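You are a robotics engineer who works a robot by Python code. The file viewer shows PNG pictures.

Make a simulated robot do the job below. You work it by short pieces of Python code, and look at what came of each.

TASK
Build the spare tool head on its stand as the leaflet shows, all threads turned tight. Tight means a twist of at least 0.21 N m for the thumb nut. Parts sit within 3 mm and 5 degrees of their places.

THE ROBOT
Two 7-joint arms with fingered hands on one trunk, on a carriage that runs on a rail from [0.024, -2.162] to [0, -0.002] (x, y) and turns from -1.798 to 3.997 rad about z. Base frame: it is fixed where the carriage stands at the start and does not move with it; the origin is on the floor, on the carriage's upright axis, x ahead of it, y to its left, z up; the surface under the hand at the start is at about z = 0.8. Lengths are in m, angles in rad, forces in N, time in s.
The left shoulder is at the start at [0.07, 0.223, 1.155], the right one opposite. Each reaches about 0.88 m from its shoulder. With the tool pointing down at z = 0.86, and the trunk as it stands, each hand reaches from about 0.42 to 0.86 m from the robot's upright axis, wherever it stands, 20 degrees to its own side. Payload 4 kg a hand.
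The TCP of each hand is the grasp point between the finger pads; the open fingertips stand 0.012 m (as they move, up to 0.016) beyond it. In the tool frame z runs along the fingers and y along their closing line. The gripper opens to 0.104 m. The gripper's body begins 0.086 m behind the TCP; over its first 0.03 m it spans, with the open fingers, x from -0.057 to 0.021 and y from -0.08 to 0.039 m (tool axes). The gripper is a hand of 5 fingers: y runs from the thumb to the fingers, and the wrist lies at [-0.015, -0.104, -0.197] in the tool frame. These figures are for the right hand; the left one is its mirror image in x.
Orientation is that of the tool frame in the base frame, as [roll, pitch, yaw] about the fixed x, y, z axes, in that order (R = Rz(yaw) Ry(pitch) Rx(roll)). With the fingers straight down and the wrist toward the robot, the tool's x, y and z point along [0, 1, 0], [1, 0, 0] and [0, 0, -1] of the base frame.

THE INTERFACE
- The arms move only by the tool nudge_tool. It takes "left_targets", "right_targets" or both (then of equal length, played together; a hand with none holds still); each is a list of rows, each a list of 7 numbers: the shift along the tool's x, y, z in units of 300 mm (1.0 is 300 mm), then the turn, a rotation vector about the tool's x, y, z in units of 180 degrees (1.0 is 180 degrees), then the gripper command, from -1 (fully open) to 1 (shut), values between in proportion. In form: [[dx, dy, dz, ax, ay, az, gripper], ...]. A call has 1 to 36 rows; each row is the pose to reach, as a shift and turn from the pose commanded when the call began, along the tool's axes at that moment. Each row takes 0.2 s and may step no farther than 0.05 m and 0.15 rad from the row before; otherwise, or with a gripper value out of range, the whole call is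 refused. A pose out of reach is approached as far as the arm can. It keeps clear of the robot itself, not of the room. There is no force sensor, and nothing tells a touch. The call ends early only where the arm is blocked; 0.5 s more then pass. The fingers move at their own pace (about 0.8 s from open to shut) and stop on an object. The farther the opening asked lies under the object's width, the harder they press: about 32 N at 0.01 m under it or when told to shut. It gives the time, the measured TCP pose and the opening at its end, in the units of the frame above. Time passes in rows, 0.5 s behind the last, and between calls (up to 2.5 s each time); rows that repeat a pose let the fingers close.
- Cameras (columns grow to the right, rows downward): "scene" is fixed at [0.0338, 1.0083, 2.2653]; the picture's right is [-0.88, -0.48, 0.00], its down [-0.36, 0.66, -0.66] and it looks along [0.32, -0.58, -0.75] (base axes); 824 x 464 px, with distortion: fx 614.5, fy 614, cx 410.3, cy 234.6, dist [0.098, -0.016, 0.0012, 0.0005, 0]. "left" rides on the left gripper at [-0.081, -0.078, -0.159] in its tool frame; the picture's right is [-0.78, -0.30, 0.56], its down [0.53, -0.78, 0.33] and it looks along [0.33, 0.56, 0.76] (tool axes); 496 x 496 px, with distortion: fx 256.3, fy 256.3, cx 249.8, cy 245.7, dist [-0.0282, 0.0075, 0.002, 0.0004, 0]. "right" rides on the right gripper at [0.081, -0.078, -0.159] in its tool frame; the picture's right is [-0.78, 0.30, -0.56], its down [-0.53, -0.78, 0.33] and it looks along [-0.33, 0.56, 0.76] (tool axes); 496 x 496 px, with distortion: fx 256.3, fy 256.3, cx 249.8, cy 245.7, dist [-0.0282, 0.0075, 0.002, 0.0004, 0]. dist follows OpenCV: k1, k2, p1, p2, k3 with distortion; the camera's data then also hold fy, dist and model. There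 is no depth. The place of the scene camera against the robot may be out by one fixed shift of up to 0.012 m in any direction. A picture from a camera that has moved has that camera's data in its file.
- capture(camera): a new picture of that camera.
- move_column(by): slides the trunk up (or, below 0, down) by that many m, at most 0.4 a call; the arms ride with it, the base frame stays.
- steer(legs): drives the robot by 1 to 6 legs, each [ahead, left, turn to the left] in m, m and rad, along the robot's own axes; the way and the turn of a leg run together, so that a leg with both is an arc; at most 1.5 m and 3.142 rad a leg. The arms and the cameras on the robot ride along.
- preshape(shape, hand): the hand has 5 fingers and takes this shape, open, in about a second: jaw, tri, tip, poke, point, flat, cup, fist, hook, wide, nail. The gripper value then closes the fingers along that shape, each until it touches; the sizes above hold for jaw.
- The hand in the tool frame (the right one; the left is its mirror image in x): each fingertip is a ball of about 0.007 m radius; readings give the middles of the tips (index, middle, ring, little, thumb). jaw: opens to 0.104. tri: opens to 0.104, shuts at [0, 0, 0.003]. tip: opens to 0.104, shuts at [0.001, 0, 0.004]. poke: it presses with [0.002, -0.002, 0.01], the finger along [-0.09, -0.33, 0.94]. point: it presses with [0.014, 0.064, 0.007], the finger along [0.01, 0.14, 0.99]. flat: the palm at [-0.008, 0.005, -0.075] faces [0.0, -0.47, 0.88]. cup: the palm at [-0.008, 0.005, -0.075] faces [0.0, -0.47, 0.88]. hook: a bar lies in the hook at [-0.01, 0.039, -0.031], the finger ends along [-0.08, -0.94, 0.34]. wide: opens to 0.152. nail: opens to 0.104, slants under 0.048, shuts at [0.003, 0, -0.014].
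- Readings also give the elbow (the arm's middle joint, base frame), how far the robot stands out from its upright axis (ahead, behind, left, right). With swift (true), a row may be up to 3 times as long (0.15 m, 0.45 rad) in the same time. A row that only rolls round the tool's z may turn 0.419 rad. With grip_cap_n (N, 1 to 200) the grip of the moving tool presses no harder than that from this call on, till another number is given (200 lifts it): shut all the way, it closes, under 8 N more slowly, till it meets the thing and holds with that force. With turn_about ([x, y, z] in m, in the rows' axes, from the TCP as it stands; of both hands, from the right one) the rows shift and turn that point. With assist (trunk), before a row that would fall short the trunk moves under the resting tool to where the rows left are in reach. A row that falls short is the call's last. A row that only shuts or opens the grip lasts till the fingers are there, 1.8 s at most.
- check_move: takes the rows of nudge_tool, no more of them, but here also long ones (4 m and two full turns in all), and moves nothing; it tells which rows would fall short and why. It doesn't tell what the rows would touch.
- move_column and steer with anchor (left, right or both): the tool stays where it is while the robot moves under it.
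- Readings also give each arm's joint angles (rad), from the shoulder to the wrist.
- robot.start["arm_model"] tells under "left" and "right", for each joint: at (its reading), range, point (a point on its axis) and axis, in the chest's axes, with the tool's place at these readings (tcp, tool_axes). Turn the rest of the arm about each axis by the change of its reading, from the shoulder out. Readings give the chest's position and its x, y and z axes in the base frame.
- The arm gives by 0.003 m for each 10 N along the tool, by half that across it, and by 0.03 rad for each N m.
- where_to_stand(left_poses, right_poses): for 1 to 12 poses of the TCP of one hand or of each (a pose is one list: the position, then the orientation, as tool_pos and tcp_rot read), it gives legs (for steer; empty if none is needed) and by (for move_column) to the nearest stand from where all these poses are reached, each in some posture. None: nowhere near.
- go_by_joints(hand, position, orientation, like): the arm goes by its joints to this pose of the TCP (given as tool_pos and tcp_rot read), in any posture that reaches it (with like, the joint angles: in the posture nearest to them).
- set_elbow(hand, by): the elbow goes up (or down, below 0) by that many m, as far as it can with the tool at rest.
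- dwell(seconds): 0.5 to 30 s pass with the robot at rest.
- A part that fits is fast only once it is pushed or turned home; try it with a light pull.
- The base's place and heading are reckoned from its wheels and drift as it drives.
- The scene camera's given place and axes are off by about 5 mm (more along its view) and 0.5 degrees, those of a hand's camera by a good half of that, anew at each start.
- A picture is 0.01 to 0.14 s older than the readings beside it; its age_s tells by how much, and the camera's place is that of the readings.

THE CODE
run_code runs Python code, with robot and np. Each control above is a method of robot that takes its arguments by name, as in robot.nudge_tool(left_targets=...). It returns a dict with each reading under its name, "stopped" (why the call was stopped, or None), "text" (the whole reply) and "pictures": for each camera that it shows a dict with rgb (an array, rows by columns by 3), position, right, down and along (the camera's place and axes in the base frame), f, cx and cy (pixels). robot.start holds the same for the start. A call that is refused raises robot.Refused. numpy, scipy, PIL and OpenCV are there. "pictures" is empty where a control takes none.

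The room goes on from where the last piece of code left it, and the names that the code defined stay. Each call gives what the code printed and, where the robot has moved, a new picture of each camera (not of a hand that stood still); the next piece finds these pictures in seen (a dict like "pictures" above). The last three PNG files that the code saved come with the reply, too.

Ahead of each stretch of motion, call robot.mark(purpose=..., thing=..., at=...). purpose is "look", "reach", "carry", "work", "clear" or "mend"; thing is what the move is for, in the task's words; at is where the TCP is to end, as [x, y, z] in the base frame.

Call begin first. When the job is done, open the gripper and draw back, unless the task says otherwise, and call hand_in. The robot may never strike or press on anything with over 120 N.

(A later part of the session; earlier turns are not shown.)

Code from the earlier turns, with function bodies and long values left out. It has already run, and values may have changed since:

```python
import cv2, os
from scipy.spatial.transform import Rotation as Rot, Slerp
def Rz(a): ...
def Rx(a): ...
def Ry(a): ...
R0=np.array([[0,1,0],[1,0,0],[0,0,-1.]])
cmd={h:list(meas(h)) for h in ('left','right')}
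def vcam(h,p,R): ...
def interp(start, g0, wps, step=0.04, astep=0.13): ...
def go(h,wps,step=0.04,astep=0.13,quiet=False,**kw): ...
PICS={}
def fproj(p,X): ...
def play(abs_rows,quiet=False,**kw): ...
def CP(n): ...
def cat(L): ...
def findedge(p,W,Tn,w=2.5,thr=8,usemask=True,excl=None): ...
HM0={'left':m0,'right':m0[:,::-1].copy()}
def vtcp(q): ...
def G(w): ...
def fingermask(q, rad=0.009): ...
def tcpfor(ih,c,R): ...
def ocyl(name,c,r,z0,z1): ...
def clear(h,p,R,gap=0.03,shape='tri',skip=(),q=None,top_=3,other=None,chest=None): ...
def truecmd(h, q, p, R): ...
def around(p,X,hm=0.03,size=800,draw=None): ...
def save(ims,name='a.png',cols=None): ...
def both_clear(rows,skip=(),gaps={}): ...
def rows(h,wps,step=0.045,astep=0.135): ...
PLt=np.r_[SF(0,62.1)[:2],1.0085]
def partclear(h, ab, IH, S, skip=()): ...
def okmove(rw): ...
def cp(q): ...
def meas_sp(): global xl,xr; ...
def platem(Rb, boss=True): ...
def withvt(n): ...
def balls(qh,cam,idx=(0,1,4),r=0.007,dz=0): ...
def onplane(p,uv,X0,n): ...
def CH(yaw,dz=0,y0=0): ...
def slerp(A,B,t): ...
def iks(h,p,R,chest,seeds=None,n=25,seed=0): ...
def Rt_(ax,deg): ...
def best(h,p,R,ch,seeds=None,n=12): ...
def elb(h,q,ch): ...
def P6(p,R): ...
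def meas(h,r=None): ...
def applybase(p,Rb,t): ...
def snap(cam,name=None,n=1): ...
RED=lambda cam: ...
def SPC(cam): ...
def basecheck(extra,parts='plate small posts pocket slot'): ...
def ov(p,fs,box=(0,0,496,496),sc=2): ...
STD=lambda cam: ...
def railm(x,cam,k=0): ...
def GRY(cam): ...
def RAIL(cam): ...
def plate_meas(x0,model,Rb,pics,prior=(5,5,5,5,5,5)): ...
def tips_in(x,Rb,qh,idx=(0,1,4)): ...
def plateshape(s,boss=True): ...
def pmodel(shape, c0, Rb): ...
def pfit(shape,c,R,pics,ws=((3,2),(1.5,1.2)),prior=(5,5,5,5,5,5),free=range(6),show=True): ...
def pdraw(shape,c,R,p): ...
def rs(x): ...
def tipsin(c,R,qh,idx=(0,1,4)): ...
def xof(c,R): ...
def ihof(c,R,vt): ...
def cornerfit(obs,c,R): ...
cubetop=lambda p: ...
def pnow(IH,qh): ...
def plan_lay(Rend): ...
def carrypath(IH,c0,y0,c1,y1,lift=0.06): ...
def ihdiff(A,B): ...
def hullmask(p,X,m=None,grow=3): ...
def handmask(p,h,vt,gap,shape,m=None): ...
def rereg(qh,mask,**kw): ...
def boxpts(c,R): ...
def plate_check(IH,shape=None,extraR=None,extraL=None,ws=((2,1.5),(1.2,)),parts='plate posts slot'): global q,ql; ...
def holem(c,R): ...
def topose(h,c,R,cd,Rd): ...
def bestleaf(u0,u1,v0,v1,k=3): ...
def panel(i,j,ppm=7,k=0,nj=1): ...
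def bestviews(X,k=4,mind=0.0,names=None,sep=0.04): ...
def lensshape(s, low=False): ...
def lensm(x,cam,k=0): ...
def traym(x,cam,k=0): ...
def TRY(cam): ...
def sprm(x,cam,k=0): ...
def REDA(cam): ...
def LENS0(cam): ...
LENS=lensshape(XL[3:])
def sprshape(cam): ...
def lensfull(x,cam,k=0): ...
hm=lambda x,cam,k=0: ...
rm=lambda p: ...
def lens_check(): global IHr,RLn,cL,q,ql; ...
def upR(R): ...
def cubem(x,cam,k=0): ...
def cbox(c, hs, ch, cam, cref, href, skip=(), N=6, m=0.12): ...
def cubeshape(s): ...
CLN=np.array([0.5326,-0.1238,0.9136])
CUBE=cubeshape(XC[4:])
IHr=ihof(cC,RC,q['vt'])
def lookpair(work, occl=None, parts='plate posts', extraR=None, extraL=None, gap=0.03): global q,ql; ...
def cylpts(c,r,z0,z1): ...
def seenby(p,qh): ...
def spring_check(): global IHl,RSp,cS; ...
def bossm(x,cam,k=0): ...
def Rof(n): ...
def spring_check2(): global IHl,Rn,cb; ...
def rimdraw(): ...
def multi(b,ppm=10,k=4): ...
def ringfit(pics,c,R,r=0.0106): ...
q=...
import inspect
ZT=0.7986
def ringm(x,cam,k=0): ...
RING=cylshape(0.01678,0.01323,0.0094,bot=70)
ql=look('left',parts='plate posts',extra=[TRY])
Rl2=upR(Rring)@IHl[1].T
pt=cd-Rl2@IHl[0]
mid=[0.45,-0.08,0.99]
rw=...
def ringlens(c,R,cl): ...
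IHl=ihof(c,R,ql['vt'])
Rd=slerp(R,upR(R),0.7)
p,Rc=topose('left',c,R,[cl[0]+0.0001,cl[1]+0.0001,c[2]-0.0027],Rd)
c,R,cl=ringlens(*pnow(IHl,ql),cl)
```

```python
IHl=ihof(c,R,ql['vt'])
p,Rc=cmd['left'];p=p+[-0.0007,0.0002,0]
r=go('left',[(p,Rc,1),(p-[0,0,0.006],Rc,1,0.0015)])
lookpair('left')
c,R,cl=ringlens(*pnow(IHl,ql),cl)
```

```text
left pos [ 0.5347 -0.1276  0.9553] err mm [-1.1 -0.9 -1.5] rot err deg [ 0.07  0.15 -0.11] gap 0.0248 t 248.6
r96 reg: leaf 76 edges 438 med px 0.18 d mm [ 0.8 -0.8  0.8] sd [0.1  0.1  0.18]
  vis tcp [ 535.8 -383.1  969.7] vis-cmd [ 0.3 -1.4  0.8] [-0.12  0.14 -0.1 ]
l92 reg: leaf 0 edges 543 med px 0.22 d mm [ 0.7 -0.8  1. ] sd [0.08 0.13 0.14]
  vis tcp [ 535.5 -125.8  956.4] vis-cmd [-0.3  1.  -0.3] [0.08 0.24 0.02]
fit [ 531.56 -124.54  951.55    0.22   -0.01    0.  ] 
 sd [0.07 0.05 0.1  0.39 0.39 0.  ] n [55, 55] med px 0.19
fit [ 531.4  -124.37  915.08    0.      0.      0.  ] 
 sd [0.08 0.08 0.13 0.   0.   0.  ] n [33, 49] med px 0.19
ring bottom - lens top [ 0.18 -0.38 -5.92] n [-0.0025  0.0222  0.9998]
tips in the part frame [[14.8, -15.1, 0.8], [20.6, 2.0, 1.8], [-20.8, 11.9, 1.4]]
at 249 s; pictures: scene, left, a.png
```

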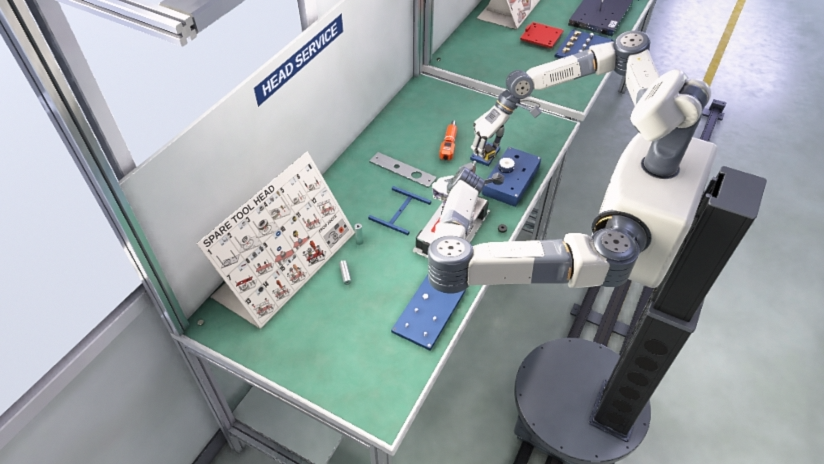

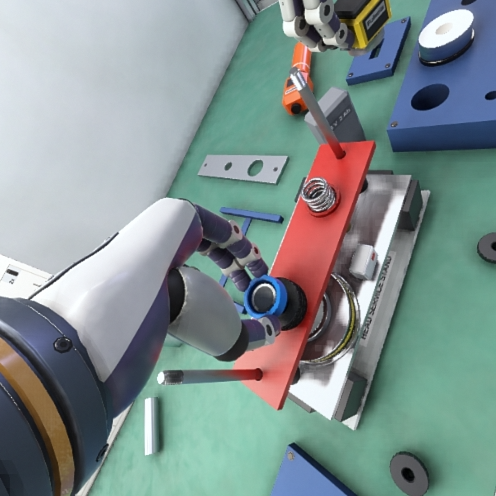

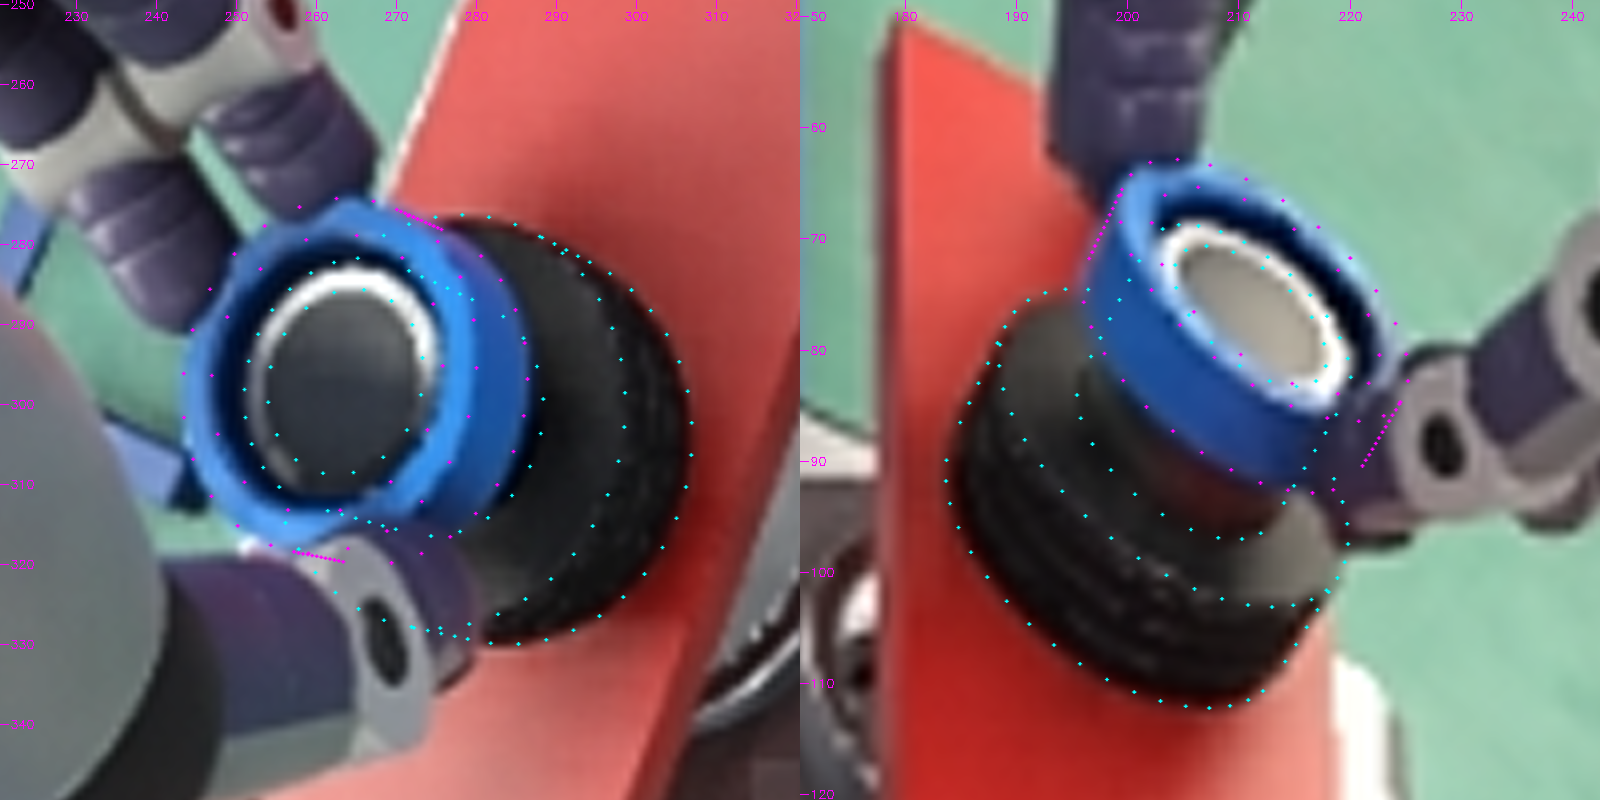

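```python
IHl=ihof(c,R,ql['vt'])
p,Rc=cmd['left']
r=go('left',[(p+[0,0.0002,-0.0116],Rc,1,0.003)])
lookpair('left')
c,R,cl=ringlens(*pnow(IHl,ql),cl)
```

```text
left pos [ 0.5365 -0.1278  0.944 ] err mm [ 0.7 -1.3 -1.2] rot err deg [ 0.07  0.07 -0.06] gap 0.0248 t 249.9
r97 reg: leaf 76 edges 430 med px 0.16 d mm [ 0.8 -0.9  0.4] sd [0.1  0.1  0.18]
  vis tcp [ 535.8 -383.1  969.4] vis-cmd [ 0.3 -1.5  0.5] [-0.11  0.13 -0.1 ]
l93 reg: leaf 0 edges 540 med px 0.18 d mm [-1.   0.7  2.2] sd [0.08 0.12 0.12]
  vis tcp [ 535.6 -125.9  944.9] vis-cmd [-0.2  0.6 -0.3] [0.06 0.17 0.03]
fit [ 531.48 -124.83  940.04    0.22   -0.08    0.  ] 
 sd [0.08 0.06 0.13 0.53 0.49 0.  ] n [54, 48] med px 0.16
fit [ 531.46 -124.46  914.9     0.      0.      0.  ] 
 sd [0.1  0.11 0.17 0.   0.   0.  ] n [16, 24] med px 0.1
ring bottom - lens top [  0.24  -0.31 -17.26] n [-0.0234 -0.007   0.9997]
tips in the part frame [[14.9, -14.9, 1.2], [20.7, 2.2, 1.5], [-20.8, 12.1, 1.2]]
at 250 s; pictures: scene, left, a.png
```

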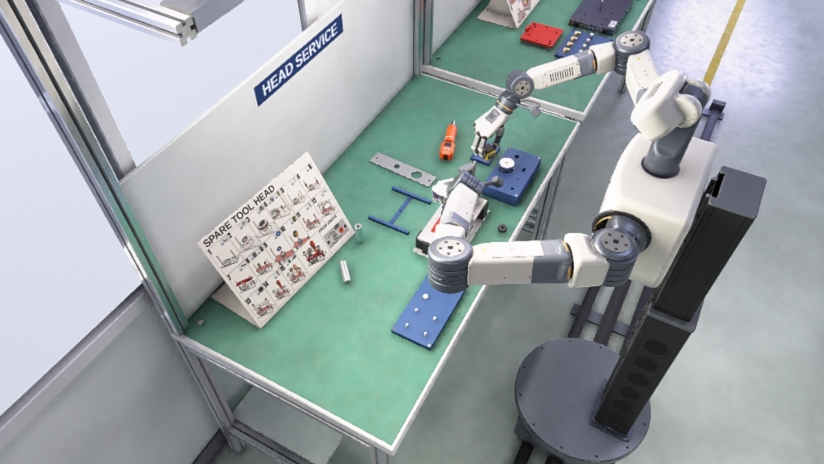

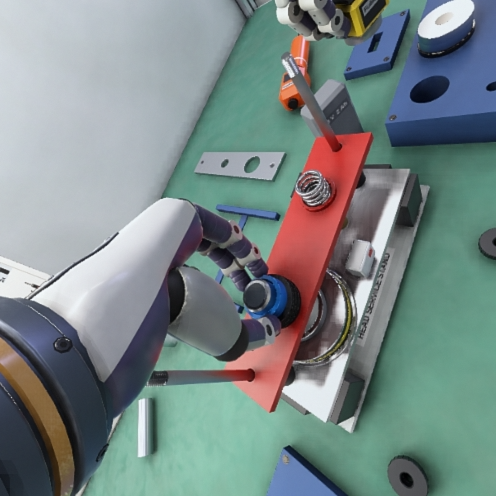

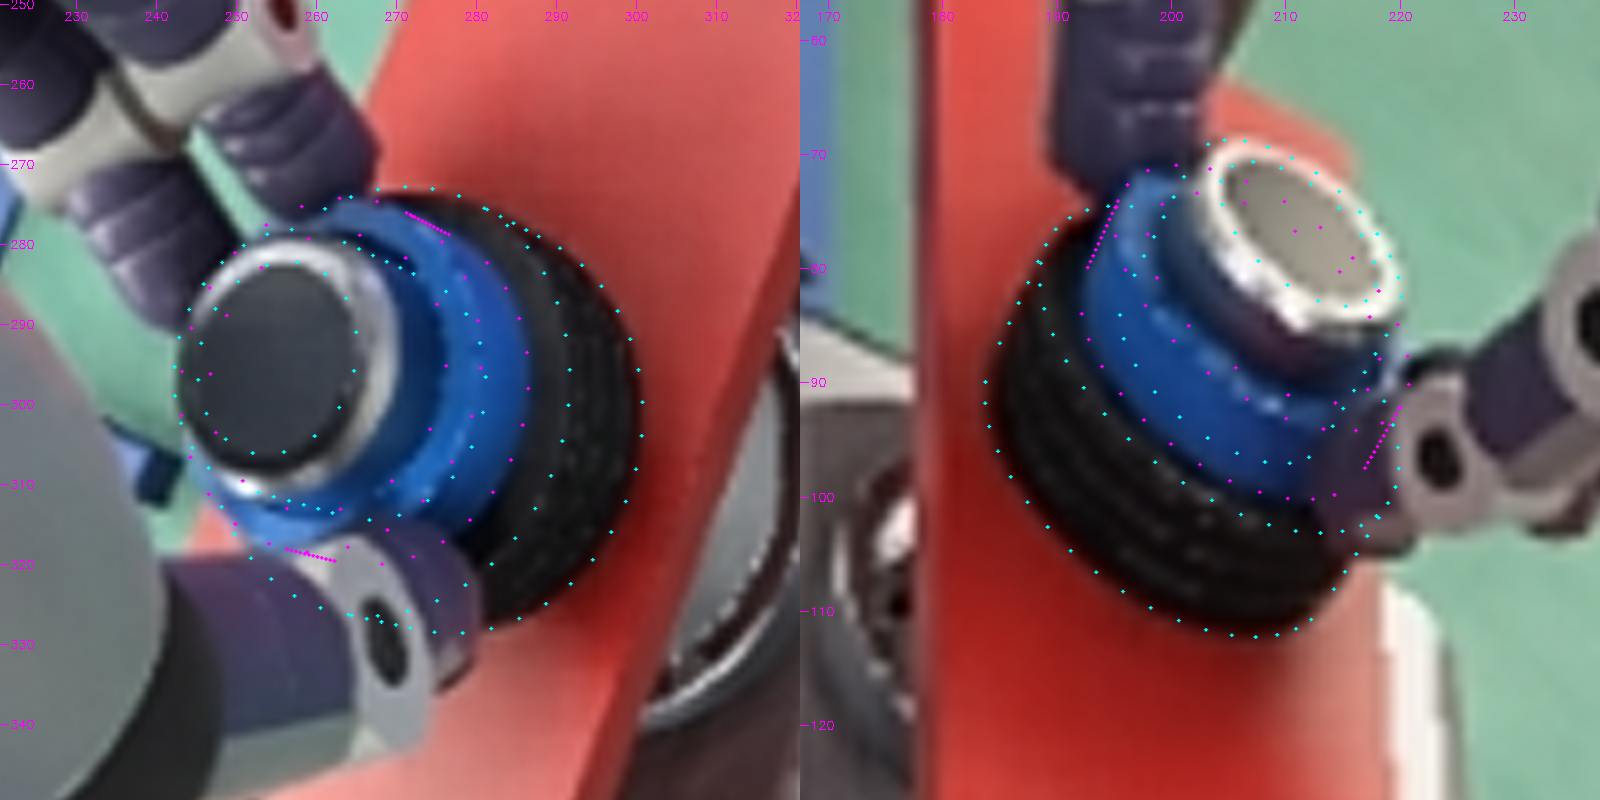

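```python
CLN=np.array([0.5317,-0.1243,0.9140])
ocyl('lens',CLN,0.021,0.9125,0.9295);ocyl('lenstop',CLN,0.0122,0.9125,0.947);ocyl('bluering',CLN,0.0168,0.9125,0.939)
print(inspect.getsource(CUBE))
for p_,ps in [((0.50,0.05,0.945),-63),((0.52,0.05,0.93),-63),((0.52,0.04,0.93),-50),((0.54,0.05,0.93),-75)]:
    v=vcam('left',np.array(p_),Rz(ps)@R0);X=np.array([CLN+[0,0,0.035],CLN+[0,0,0.08],[0.7726,0.013,0.87],[0.745,0.117,0.81],PLt]);uv=fproj(v,X)
    print(p_,ps,v['position'].round(3),uv.round().tolist(),[int(HM0['left'][int(np.clip(u[1],0,495)),int(np.clip(u[0],0,495))]) for u in uv],np.linalg.norm(X[0]-v['position']).round(3),clear('left',np.array(p_),Rz(ps)@R0,0.045,'tri'))
c,R=pnow(IHr,q);print(c,R)
save([around(q,c+[0,0,0.02],0.05,800,draw=[pdraw(CUBE,c,R,q)]),around(ql,c+[0,0,0.02],0.05,800,draw=[pdraw(CUBE,c,R,ql)])],'a.png')
```

```text
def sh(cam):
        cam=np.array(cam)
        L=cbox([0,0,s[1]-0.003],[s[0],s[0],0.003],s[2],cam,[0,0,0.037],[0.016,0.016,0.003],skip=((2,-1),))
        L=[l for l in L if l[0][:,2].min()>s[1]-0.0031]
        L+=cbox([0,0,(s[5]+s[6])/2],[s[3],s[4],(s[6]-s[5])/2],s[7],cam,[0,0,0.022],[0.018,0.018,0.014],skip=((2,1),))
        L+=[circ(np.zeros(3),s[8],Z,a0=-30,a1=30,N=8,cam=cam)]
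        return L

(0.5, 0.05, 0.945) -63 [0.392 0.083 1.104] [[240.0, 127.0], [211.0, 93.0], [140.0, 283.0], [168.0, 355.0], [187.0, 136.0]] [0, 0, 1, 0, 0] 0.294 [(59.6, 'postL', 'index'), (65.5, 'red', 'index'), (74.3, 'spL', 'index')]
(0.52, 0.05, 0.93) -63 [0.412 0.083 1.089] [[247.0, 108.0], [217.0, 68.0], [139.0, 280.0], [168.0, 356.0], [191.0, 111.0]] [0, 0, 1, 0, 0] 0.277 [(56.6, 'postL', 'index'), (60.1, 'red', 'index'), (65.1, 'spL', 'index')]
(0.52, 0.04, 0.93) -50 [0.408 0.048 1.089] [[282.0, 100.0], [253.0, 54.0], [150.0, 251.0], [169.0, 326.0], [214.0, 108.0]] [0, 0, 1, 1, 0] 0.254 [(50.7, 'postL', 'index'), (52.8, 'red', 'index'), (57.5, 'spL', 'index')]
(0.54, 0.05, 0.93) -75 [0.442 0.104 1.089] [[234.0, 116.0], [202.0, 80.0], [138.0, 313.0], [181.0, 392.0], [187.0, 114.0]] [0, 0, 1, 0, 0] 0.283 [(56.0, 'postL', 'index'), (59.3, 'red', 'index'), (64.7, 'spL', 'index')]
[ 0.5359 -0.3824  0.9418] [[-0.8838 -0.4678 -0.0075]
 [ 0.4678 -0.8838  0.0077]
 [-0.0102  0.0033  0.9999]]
at 250 s; pictures: a.png
```

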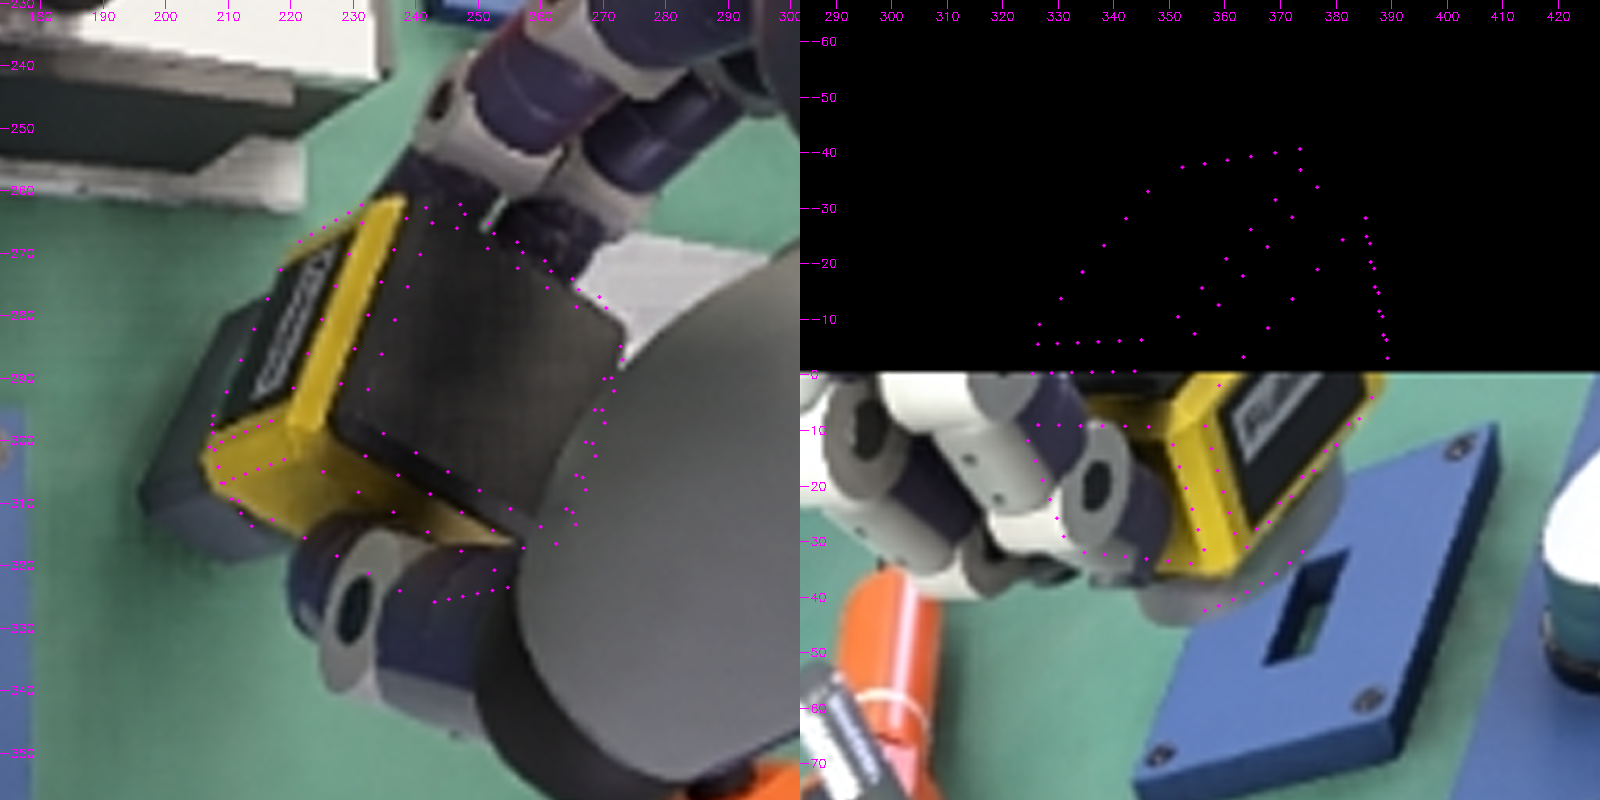

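```python
l90=CP('l90');r94=CP('r94');r94['vt']=vtcp(r94)
c,R=pnow(IHr,r94)
# hand-picked start
Rs=R@Ry(6)@Rx(-3);cs=c+R@np.array([-0.001,0,0.0])
save([around(p,c+[0,0,0.02],0.045,900,draw=[pdraw(CUBE,cs,Rs,p)]) for p in (r94,l90)],'a.png')
print(inspect.getclosurevars(CUBE).nonlocals)
```

```text
{'s': array([0.0169, 0.0414, 0.0023, 0.0192, 0.0181, 0.0082, 0.0355, 0.0031, 0.0168])}
at 250 s; pictures: a.png
```

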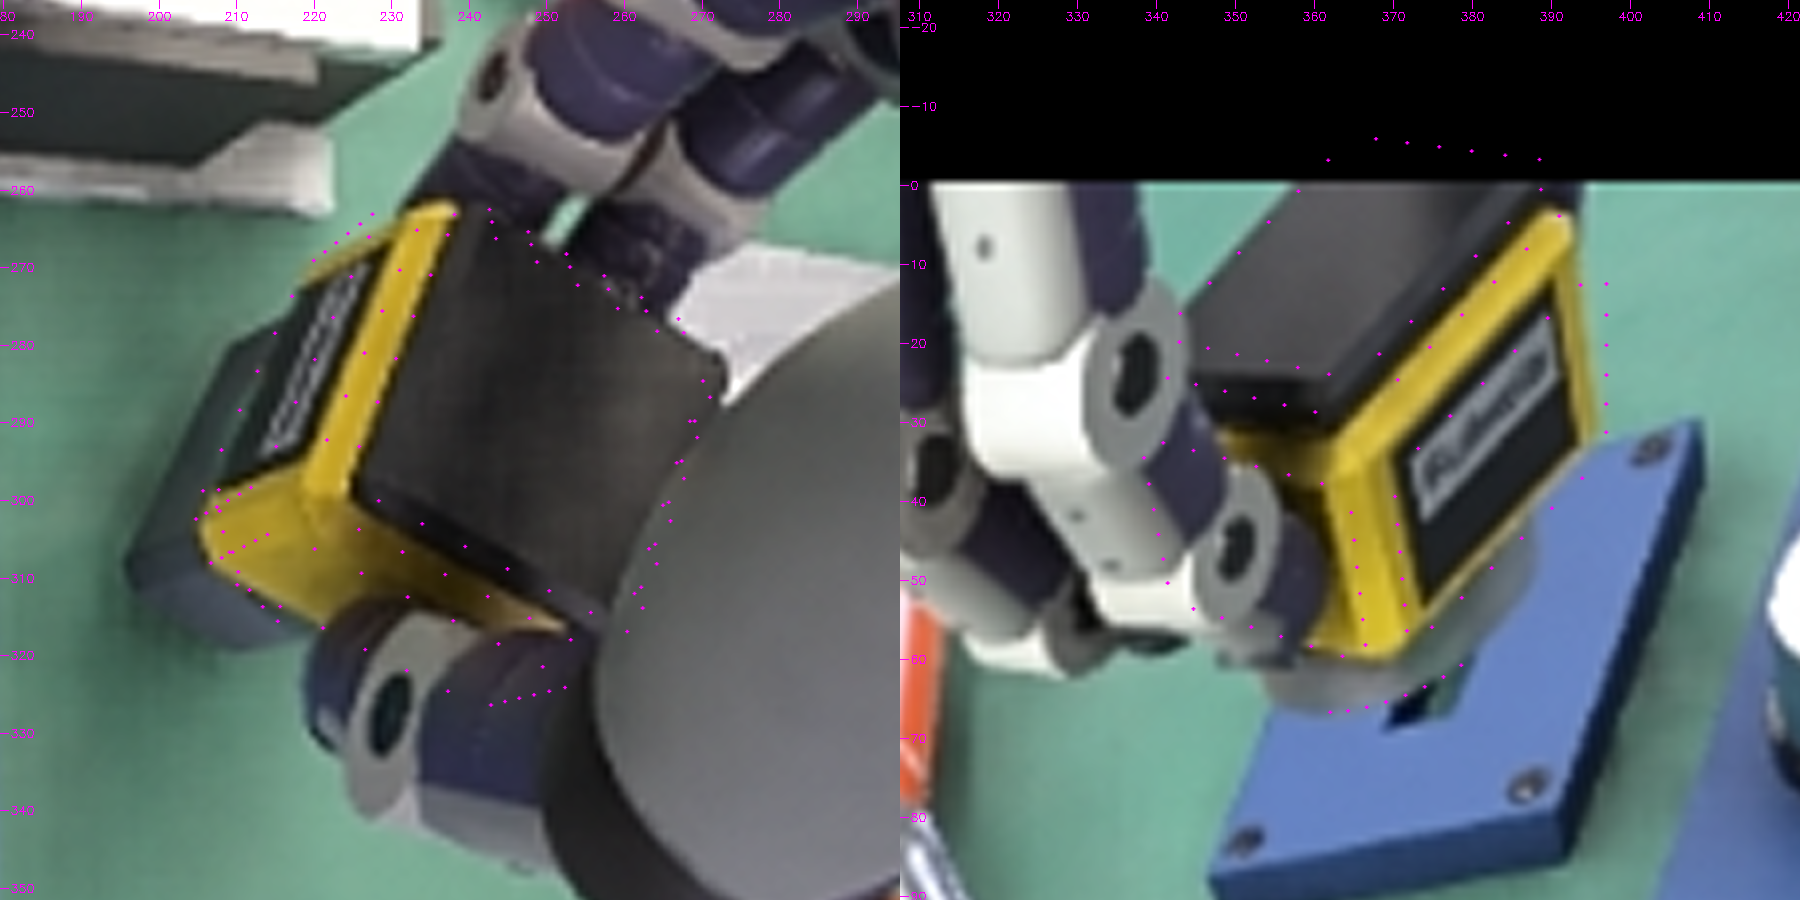

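```python
def polymask(p,polys,m=None):
    m=np.zeros((496,496),np.uint8) if m is None else m
    for P_ in polys: cv2.fillPoly(m,[np.round(np.array(P_)).astype(np.int32)],1)
    d=cp(p);d['mask']=m;return d
ar=polymask(r94,[[(217,322),(222,313),(232,311),(243,316),(255,316),(256,300),(272,287),(300,280),(300,360),(217,360)]])
al=polymask(l90,[[(300,0),(340,0),(345,15),(350,35),(362,45),(363,56),(358,62),(300,70)],[(300,-5),(420,-5),(420,2),(300,2)]])
def score(shape,c,R,pics,w=0.7):
    s=0
    for p in pics:
        W,T=cat(pmodel(shape,c,R)(np.r_[c*1e3,0,0,0],p['position']));tg,n,ok,b=findedge(p,W,T,1.2,thr=8);e=((fproj(p,W)-tg)*n).sum(1)[ok];s+=np.exp(-0.5*(e/0.4)**2).sum()
    return s
out=[]
for ry in(0,4,8):
  for rx in(-4,0,4):
    for rz in (-3,0,3):
      Rs=R@Ry(ry)@Rx(rx)@Rz(rz);cs=c+R@[0,0,0.025]-Rs@[0,0,0.025]
      try: c2,R2=pfit(CUBE,cs,Rs,[ar,al],ws=((3,2),(1.5,1.2)),show=False)
      except Exception as e: continue
      out.append((score(CUBE,c2,R2,[ar,al]),c2,R2))
out.sort(key=lambda a:-a[0])
for s,c2,R2 in out[:6]: print(round(s,1),((c2-c)@R*1e3).round(1),np.degrees(Rot.from_matrix(R.T@R2).as_rotvec()).round(1))
s,c2,R2=out[0]
save([around(p,c+[0,0,0.02],0.04,900,draw=[pdraw(CUBE,c2,R2,p)]) for p in (r94,l90)],'a.png')
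tipsin(c2,R2,r94)
```

```text
91.7 [-0.6 -0.  -0.4] [-1.1  1.   0.8]
91.5 [-0.6  0.  -0.4] [-1.1  0.9  0.9]
91.2 [-0.6 -0.  -0.4] [-1.1  0.9  0.9]
91.1 [-0.6  0.  -0.4] [-1.1  0.9  0.8]
91.1 [-0.6 -0.  -0.5] [-1.1  0.9  0.8]
90.8 [-0.6 -0.  -0.5] [-1.1  1.   0.9]
tips in the part frame [[8.9, -21.9, 24.2], [-9.6, -22.0, 24.1], [-0.1, 23.8, 25.4]]
at 250 s; pictures: a.png
```

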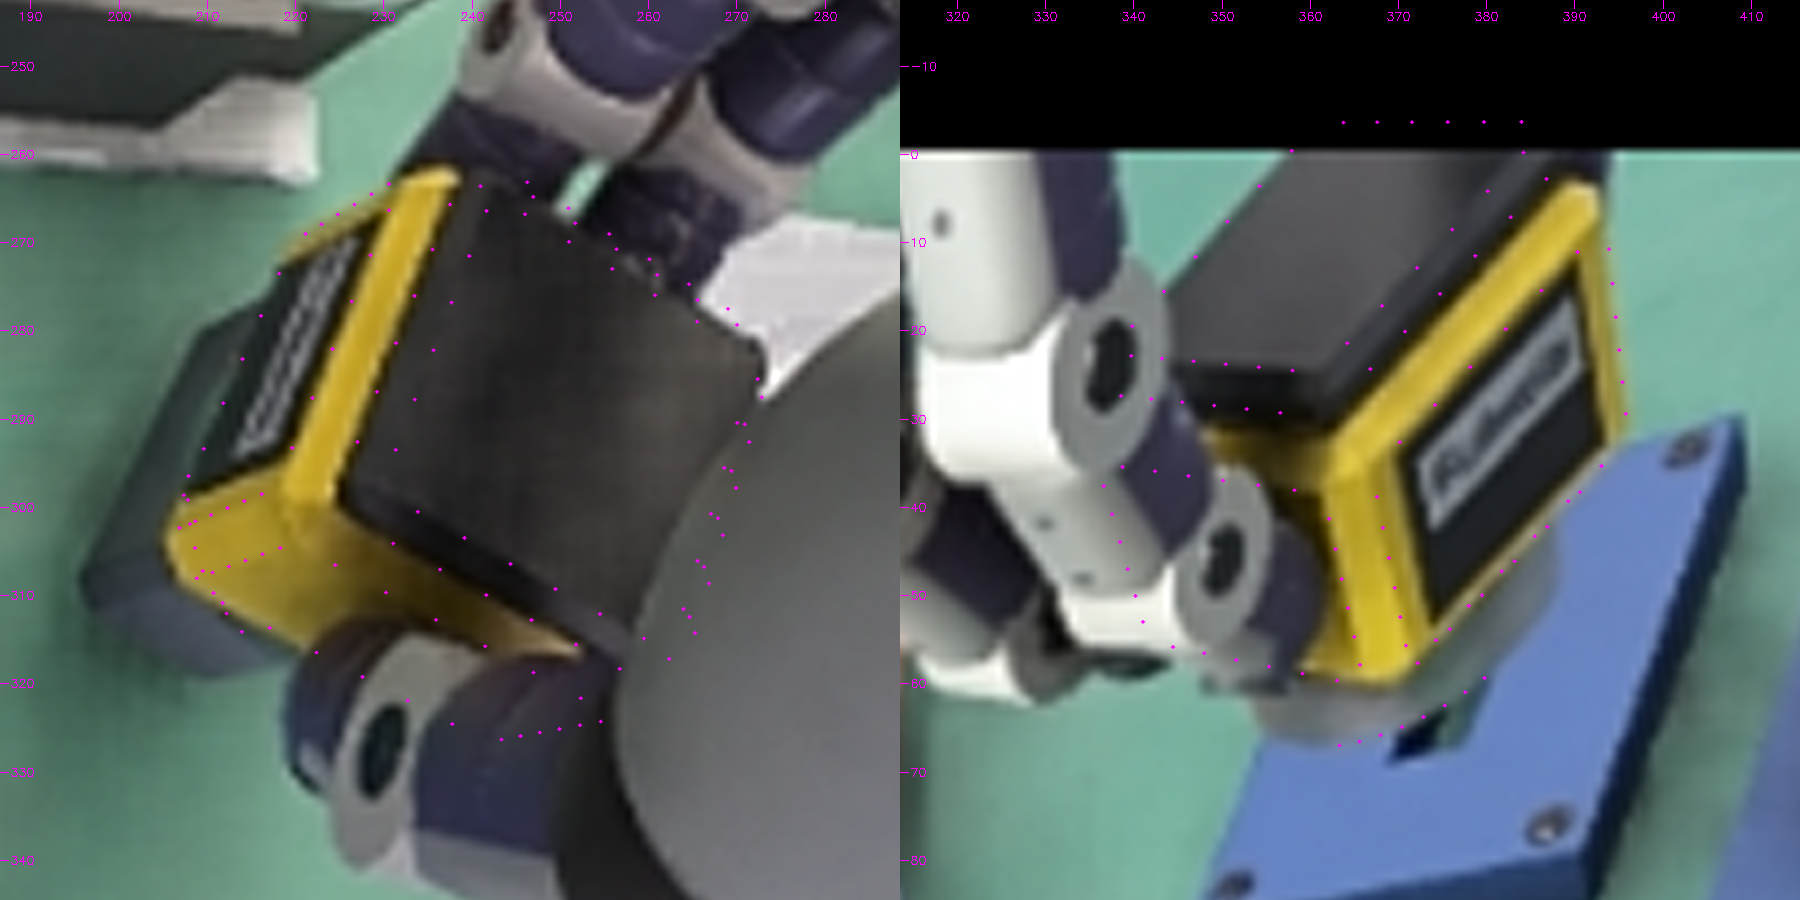

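```python
IHr=ihof(c2,R2,r94['vt'])
pl,Rl=cmd['left']
PO=np.array([0.52,0.055,0.93]);RO=Rz(-63)@R0
rl=rows('left',[(pl,Rl,G(0.046))])+interp((pl,Rl),G(0.046),[(pl+[0,0,0.022],Rl,G(0.046),0.012),(pl+[-0.05,-0.012,0.04],Rl,G(0.046),0.03),([0.435,-0.085,0.985],slerp(Rl,RO,0.3),G(0.046)),([0.435,0.01,0.97],slerp(Rl,RO,0.7),G(0.046)),(PO,RO,G(0.046))],0.045,0.135)
both_clear({'left':rl},gaps={'left':0.046,'right':0.032},skip=('lenstop','bluering','lens'))
RCU=Rz(180.52)
cd=np.array([CLN[0],CLN[1],0.947+0.005])
pt,Rt=tcpfor(IHr,cd,RCU);pt,Rt=truecmd('right',q,pt,Rt);print(pt,np.degrees(Rot.from_matrix(Rt@R0.T).as_rotvec()))
pr,Rr=cmd['right']
rr=rows('right',[([0.60,-0.32,0.99],slerp(Rr,Rt,0.4),1),([0.605,-0.24,1.0],slerp(Rr,Rt,0.8),1),([0.565,-0.165,1.0],Rt,1),(pt+[0.003,-0.008,0.014],Rt,1,0.03),(pt,Rt,1,0.01)])
CUS=np.array([[x,y,z,0.012] for x in(-0.009,0.009) for y in(-0.009,0.009) for z in(0.011,0.03)])
hold=[(pr,Rr,1)]*8
both_clear({'left':rl,'right':hold+rr},gaps={'left':0.046,'right':0.032},skip=('lenstop','bluering','lens'))
partclear('right',rr,IHr,CUS)
```

```text
rows {'left': 13} [(18.1, 'left', 'red', 'thumb', 0), (22.2, 'left', 'postL', 'little', 3), (41.2, 'left', 'spL', 'thumb', 0), (42.6, 'left', 'ringlight', 'thumb', 0), (55.2, 'left', 'spring', 'index', 3), (64.9, 'left', 'boss', 'index', 3), (86.6, 'left', 'stand', 'index', 12)] {'left': np.float64(0.0001)} {'left': [1.6, 1.0, -1.9, 1.8, 1.8, -0.7, -0.5]}
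[ 0.5318 -0.1231  0.9795] [ 0.3302  1.7441 90.5428]
rows {'left': 13, 'right': 19} [(8.4, 'right', 'postL', 'middle', 18), (18.1, 'left', 'red', 'thumb', 0), (22.2, 'left', 'postL', 'little', 3), (39.8, 'right', 'postR', 'index', 9), (41.2, 'left', 'spL', 'thumb', 0), (42.6, 'left', 'ringlight', 'thumb', 0), (52.9, 'right', 'red', 'middle', 18)] {'left': np.float64(0.0001), 'right': np.float64(0.0001)} {'left': [1.6, 1.0, -1.9, 1.8, 1.8, -0.7, -0.5], 'right': [1.7, 0.4, -1.8, 1.5, 2.1, -0.8, -0.7]}
right part clearance [(3.5, 'lenstop', 10), (11.5, 'bluering', 10), (21.0, 'lens', 10), (35.9, 'postL', 10), (38.0, 'red', 10)]
at 250 s; pictures: none, as the robot has not moved
```

```python
print(clear('right',pt-[0,0,0.014],Rt,0.032,'tri'))
robot.mark(purpose='clear',thing='blue ring',at=PO.tolist())
r=play({'left':rl[:8]},quiet=True)
robot.mark(purpose='carry',thing='yellow camera cube',at=pt.tolist())
if okmove({'left':rl[8:],'right':rr}):
    r=play({'left':rl[8:],'right':rr})
    c,R=pnow(IHr,{'vt':(cmd['right'][0],cmd['right'][1])})
    lookpair('right',occl=[cylpts(c,0.027,0.93,1.0)])
    c,R=pnow(IHr,q)
    save([around(p,c+[0,0,0.005],0.05,900,draw=[pdraw(CUBE,c,R,p),(pdraw(LENS,CLN,np.eye(3),p),(0,255,255))]) for p in (q,ql)],'a.png')
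```

```text
[(8.2, 'lenstop', 'thumb'), (8.2, 'postL', 'index'), (13.9, 'bluering', 'thumb')]
every row is in reach
left pos [0.5192 0.0536 0.9302] err mm [-0.8 -1.4  0.2] rot err deg [-0.13 -0.07 -0.03] gap 0.0472 t 255.3
right pos [ 0.5308 -0.125   0.9786] err mm [-1.  -1.9 -0.9] rot err deg [-0.23 -0.24 -0.  ] gap 0.0309 t 255.3
r98 reg: leaf 12 edges 277 med px 0.24 d mm [1.9 0.7 0.9] sd [0.11 0.14 0.2 ]
  vis tcp [ 532.7 -125.2  980. ] vis-cmd [ 1.  -2.1  0.5] [-0.16 -0.14 -0.06]
l94 reg: leaf 0 edges 486 med px 0.22 d mm [-0.1  0.7  0.6] sd [0.13 0.15 0.22]
  vis tcp [519.9  56.5 929.7] vis-cmd [-0.1  1.5 -0.3] [ 0.01 -0.09  0.  ]
at 255 s; pictures: scene, right, left, a.png
```

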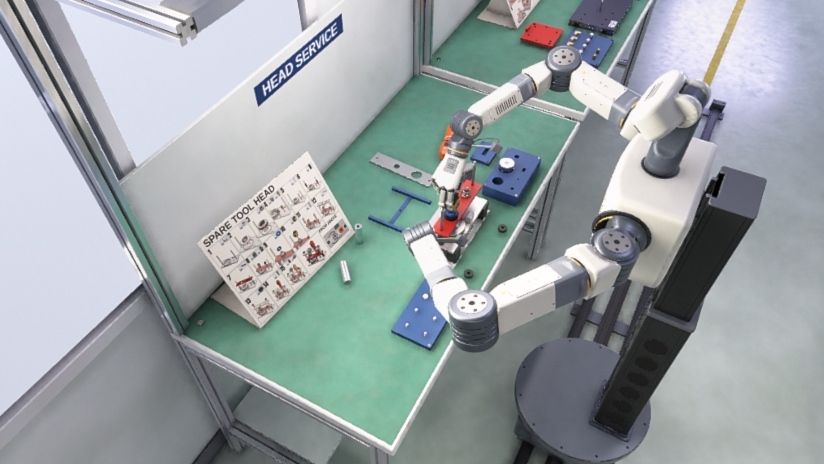

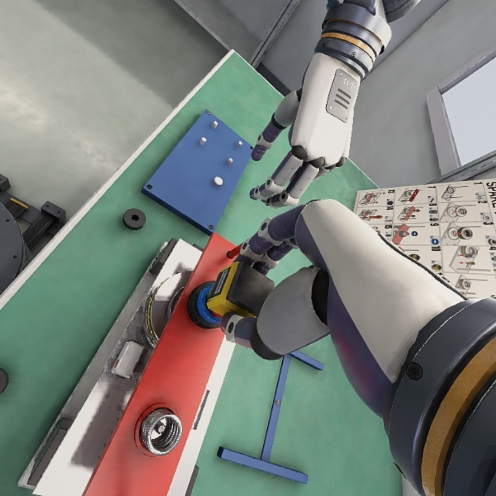

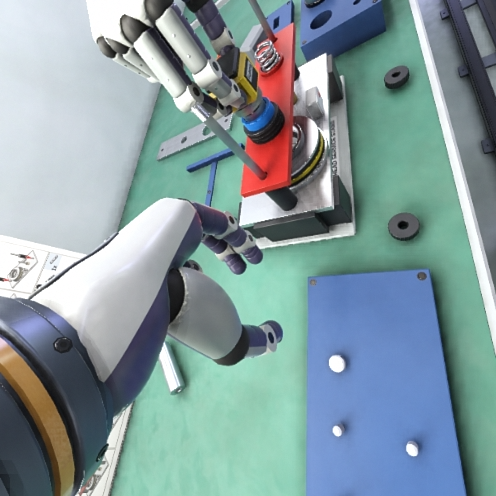

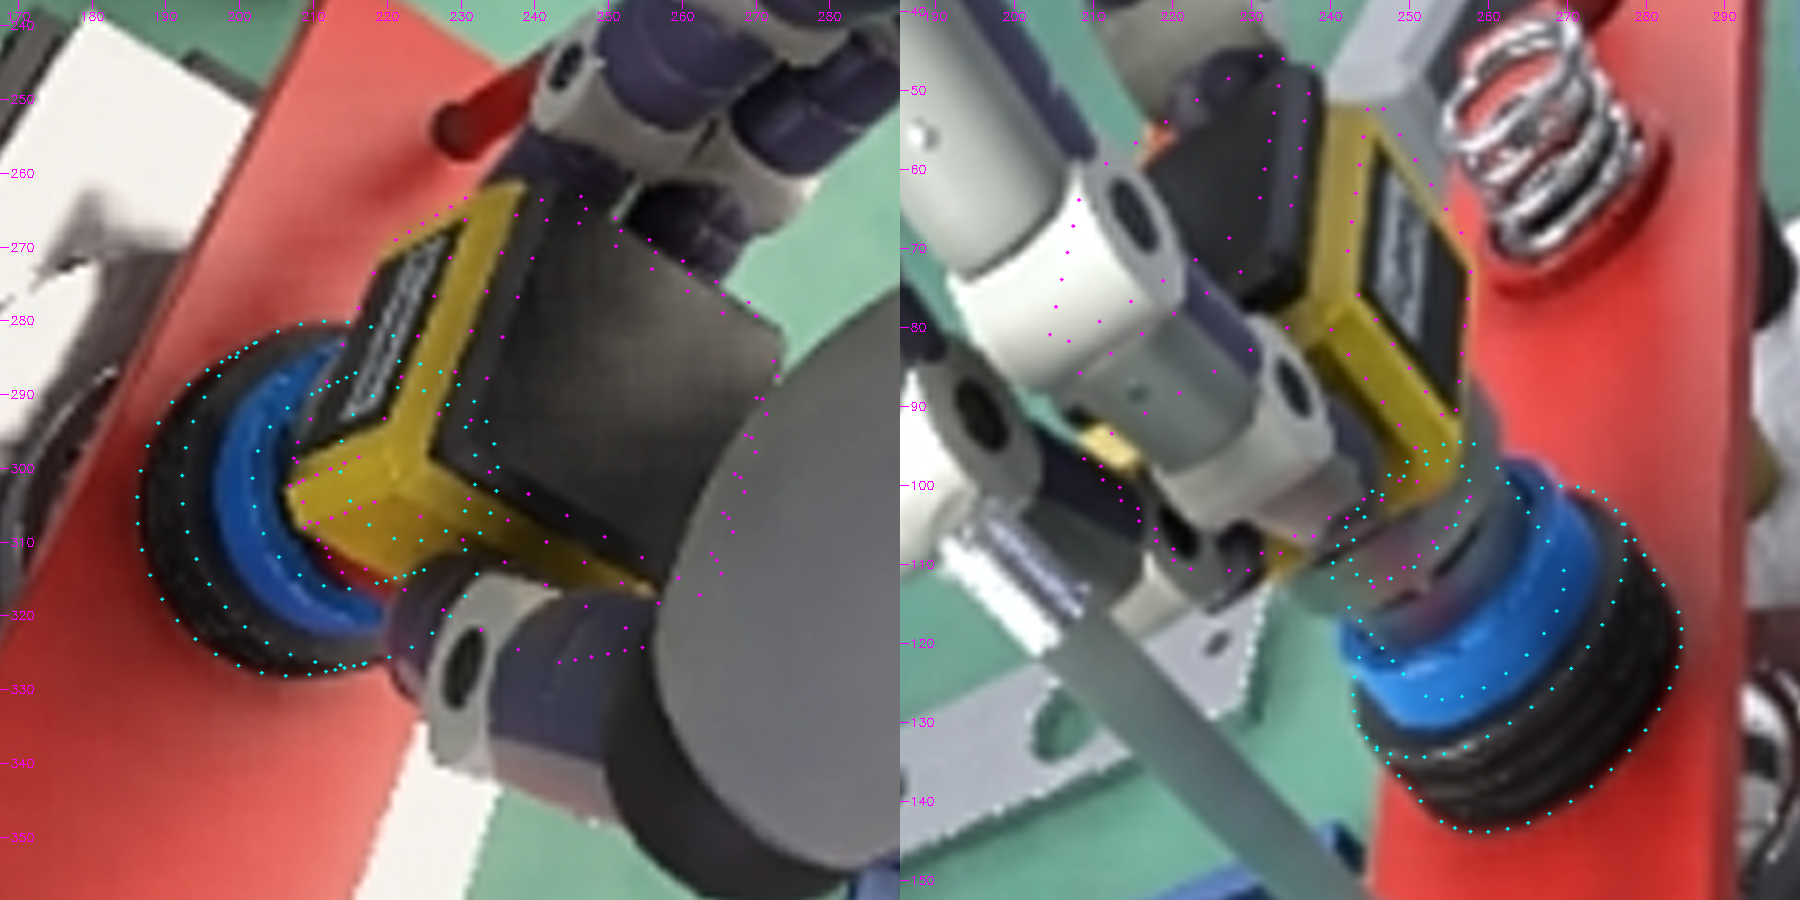

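```python
ims=[]
for n in ['r80','r81','r82','r83']:
    p=CP(n);p['vt']=vtcp(p);print(n,p['vt'][0])
p=CP('r82');cc,RR=pnow(IHr,{'vt':vtcp(p)});print(cc)
vs=bestviews(cc+[0,0,0.02],9,names=[n for n in PICS if (n[0]=='l' and int(n[1:])<76) or (n[0]=='r' and int(n[1:])<82)])
save([around(CP(v),cc+[0,0,0.02],0.04,640) for v in vs[:6]],'a.png',cols=3)
```

```text
r80 [ 0.726  -0.0476  0.8719]
r81 [ 0.7272 -0.0445  0.8255]
r82 [ 0.7267 -0.0478  0.8262]
r83 [ 0.5356 -0.3836  0.9704]
[ 0.7271 -0.0485  0.7983]
[('l6', np.float64(0.18)), ('r65', np.float64(0.19)), ('r81', np.float64(0.2)), ('l19', np.float64(0.21)), ('r60', np.float64(0.21)), ('l9', np.float64(0.23)), ('r80', np.float64(0.24)), ('r37', np.float64(0.24)), ('l18', np.float64(0.24))]
at 255 s; pictures: a.png
```

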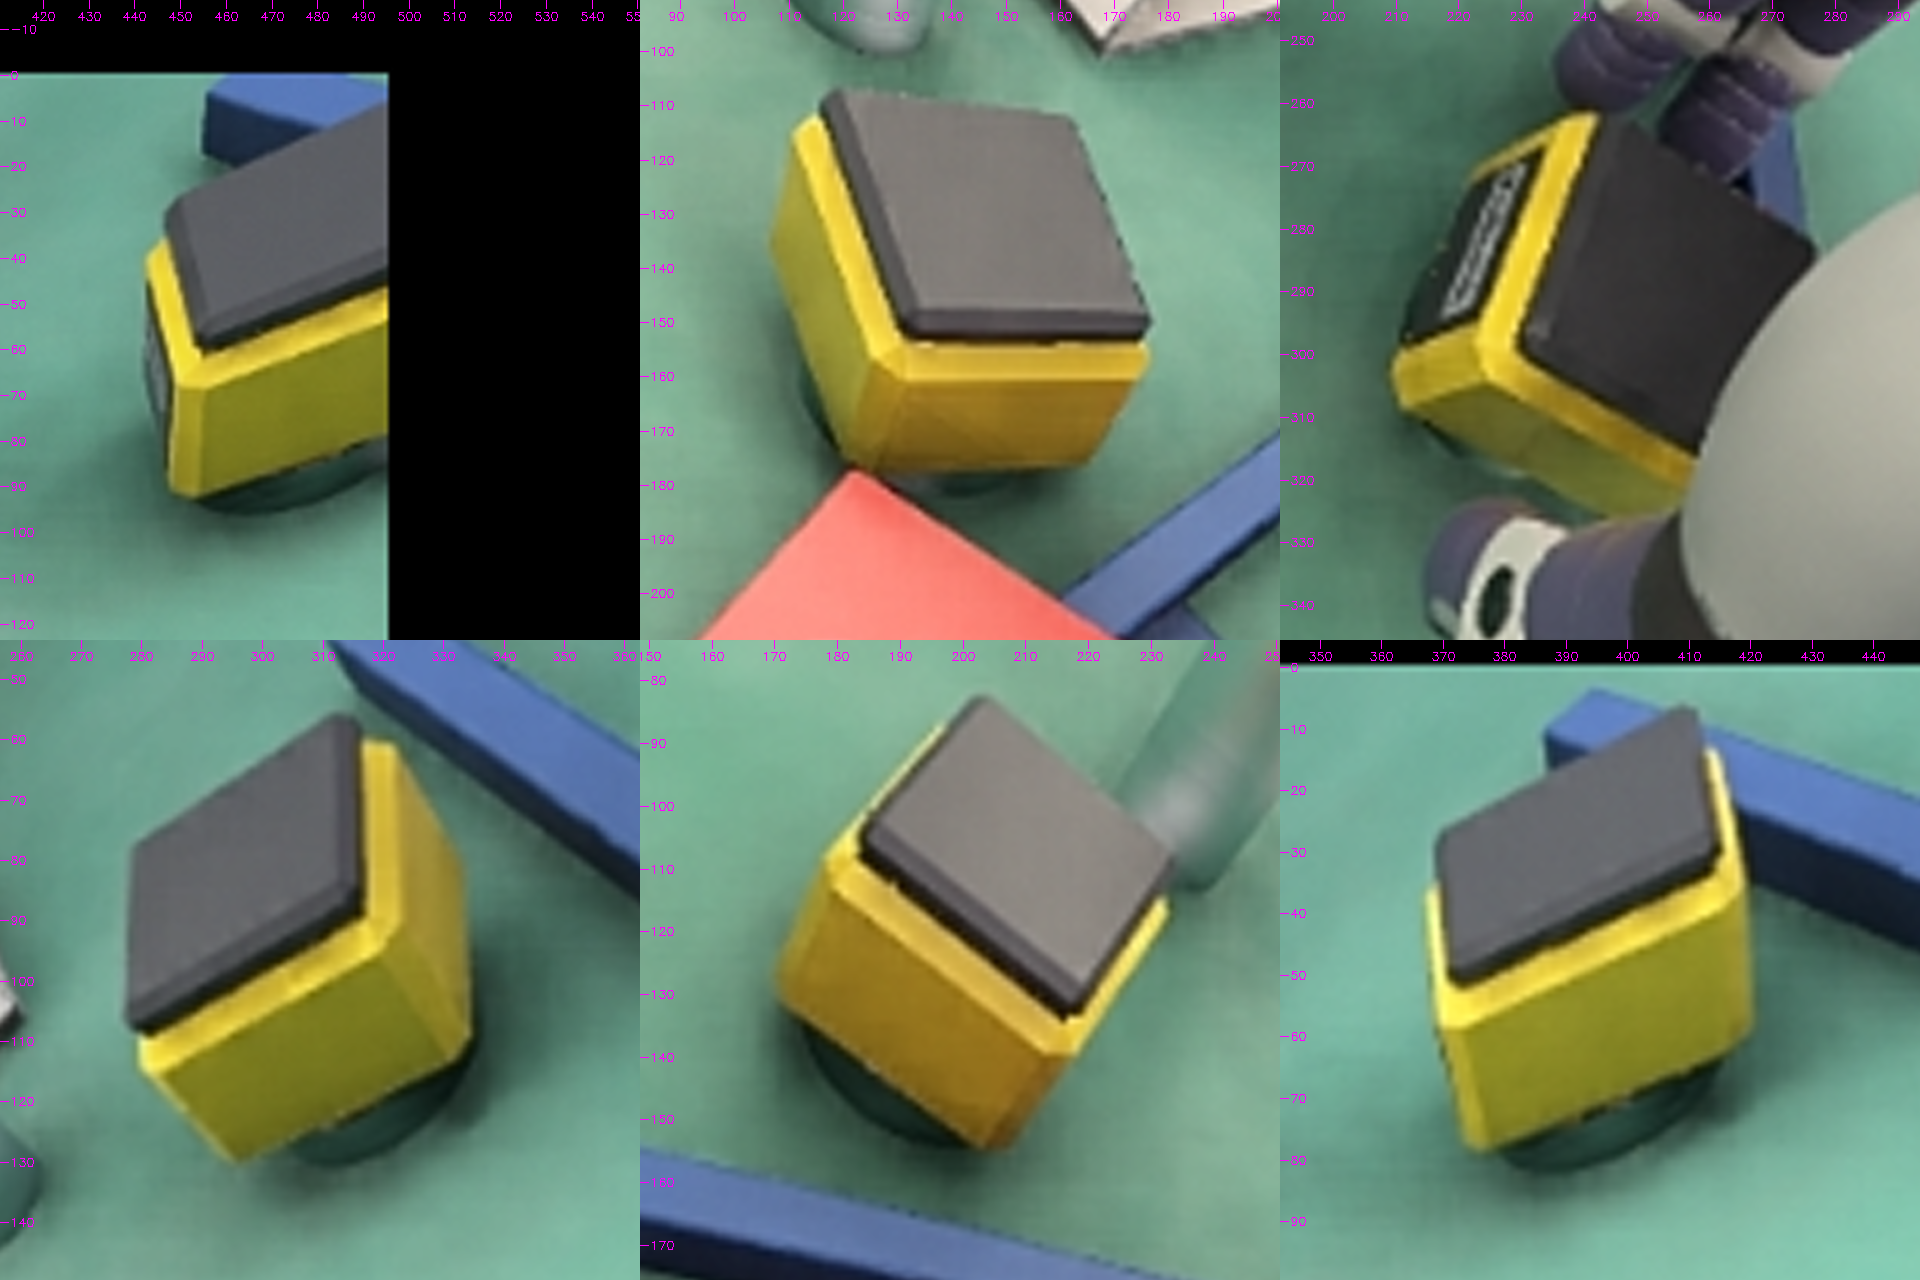

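```python
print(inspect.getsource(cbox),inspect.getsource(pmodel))
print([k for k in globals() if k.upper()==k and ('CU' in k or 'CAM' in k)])
p=CP('r81');p['vt']=vtcp(p)
tp=[CP(n) for n in ['r65','l19','r60','l9','r80','l6']]+[fingermask(p)]
ct,Rt2=pfit(CUBE,np.array([cc[0],cc[1]+0.001,ZT]),upR(RR),tp,ws=((4,3,2),(1.5,1.2)),free=[0,1,5])
print(ct,Rt2)
save([around(v,cc+[0,0,0.02],0.035,640,draw=[pdraw(CUBE,ct,Rt2,v)]) for v in [tp[i] for i in(0,1,2,4,5,6)]],'a.png',cols=3)
```

```text
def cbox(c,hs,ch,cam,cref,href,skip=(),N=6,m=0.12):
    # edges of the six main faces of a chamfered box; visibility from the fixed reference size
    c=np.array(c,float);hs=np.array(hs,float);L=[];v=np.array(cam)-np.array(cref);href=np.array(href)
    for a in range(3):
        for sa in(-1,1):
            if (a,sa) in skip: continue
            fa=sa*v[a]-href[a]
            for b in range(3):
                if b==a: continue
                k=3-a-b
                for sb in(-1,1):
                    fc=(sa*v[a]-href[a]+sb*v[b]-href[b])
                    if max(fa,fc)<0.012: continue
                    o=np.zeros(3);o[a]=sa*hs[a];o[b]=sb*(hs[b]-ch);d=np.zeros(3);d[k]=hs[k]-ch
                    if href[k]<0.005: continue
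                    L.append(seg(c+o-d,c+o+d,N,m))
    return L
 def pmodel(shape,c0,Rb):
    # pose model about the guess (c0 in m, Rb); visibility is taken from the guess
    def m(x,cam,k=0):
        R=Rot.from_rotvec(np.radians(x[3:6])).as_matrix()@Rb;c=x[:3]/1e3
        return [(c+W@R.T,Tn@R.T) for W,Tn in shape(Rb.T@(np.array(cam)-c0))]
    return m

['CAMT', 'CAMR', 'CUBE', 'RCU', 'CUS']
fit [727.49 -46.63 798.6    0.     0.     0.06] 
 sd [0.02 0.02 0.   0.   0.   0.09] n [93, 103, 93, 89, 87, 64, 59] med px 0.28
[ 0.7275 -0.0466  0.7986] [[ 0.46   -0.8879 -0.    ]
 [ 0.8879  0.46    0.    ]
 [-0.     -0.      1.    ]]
at 255 s; pictures: a.png
```

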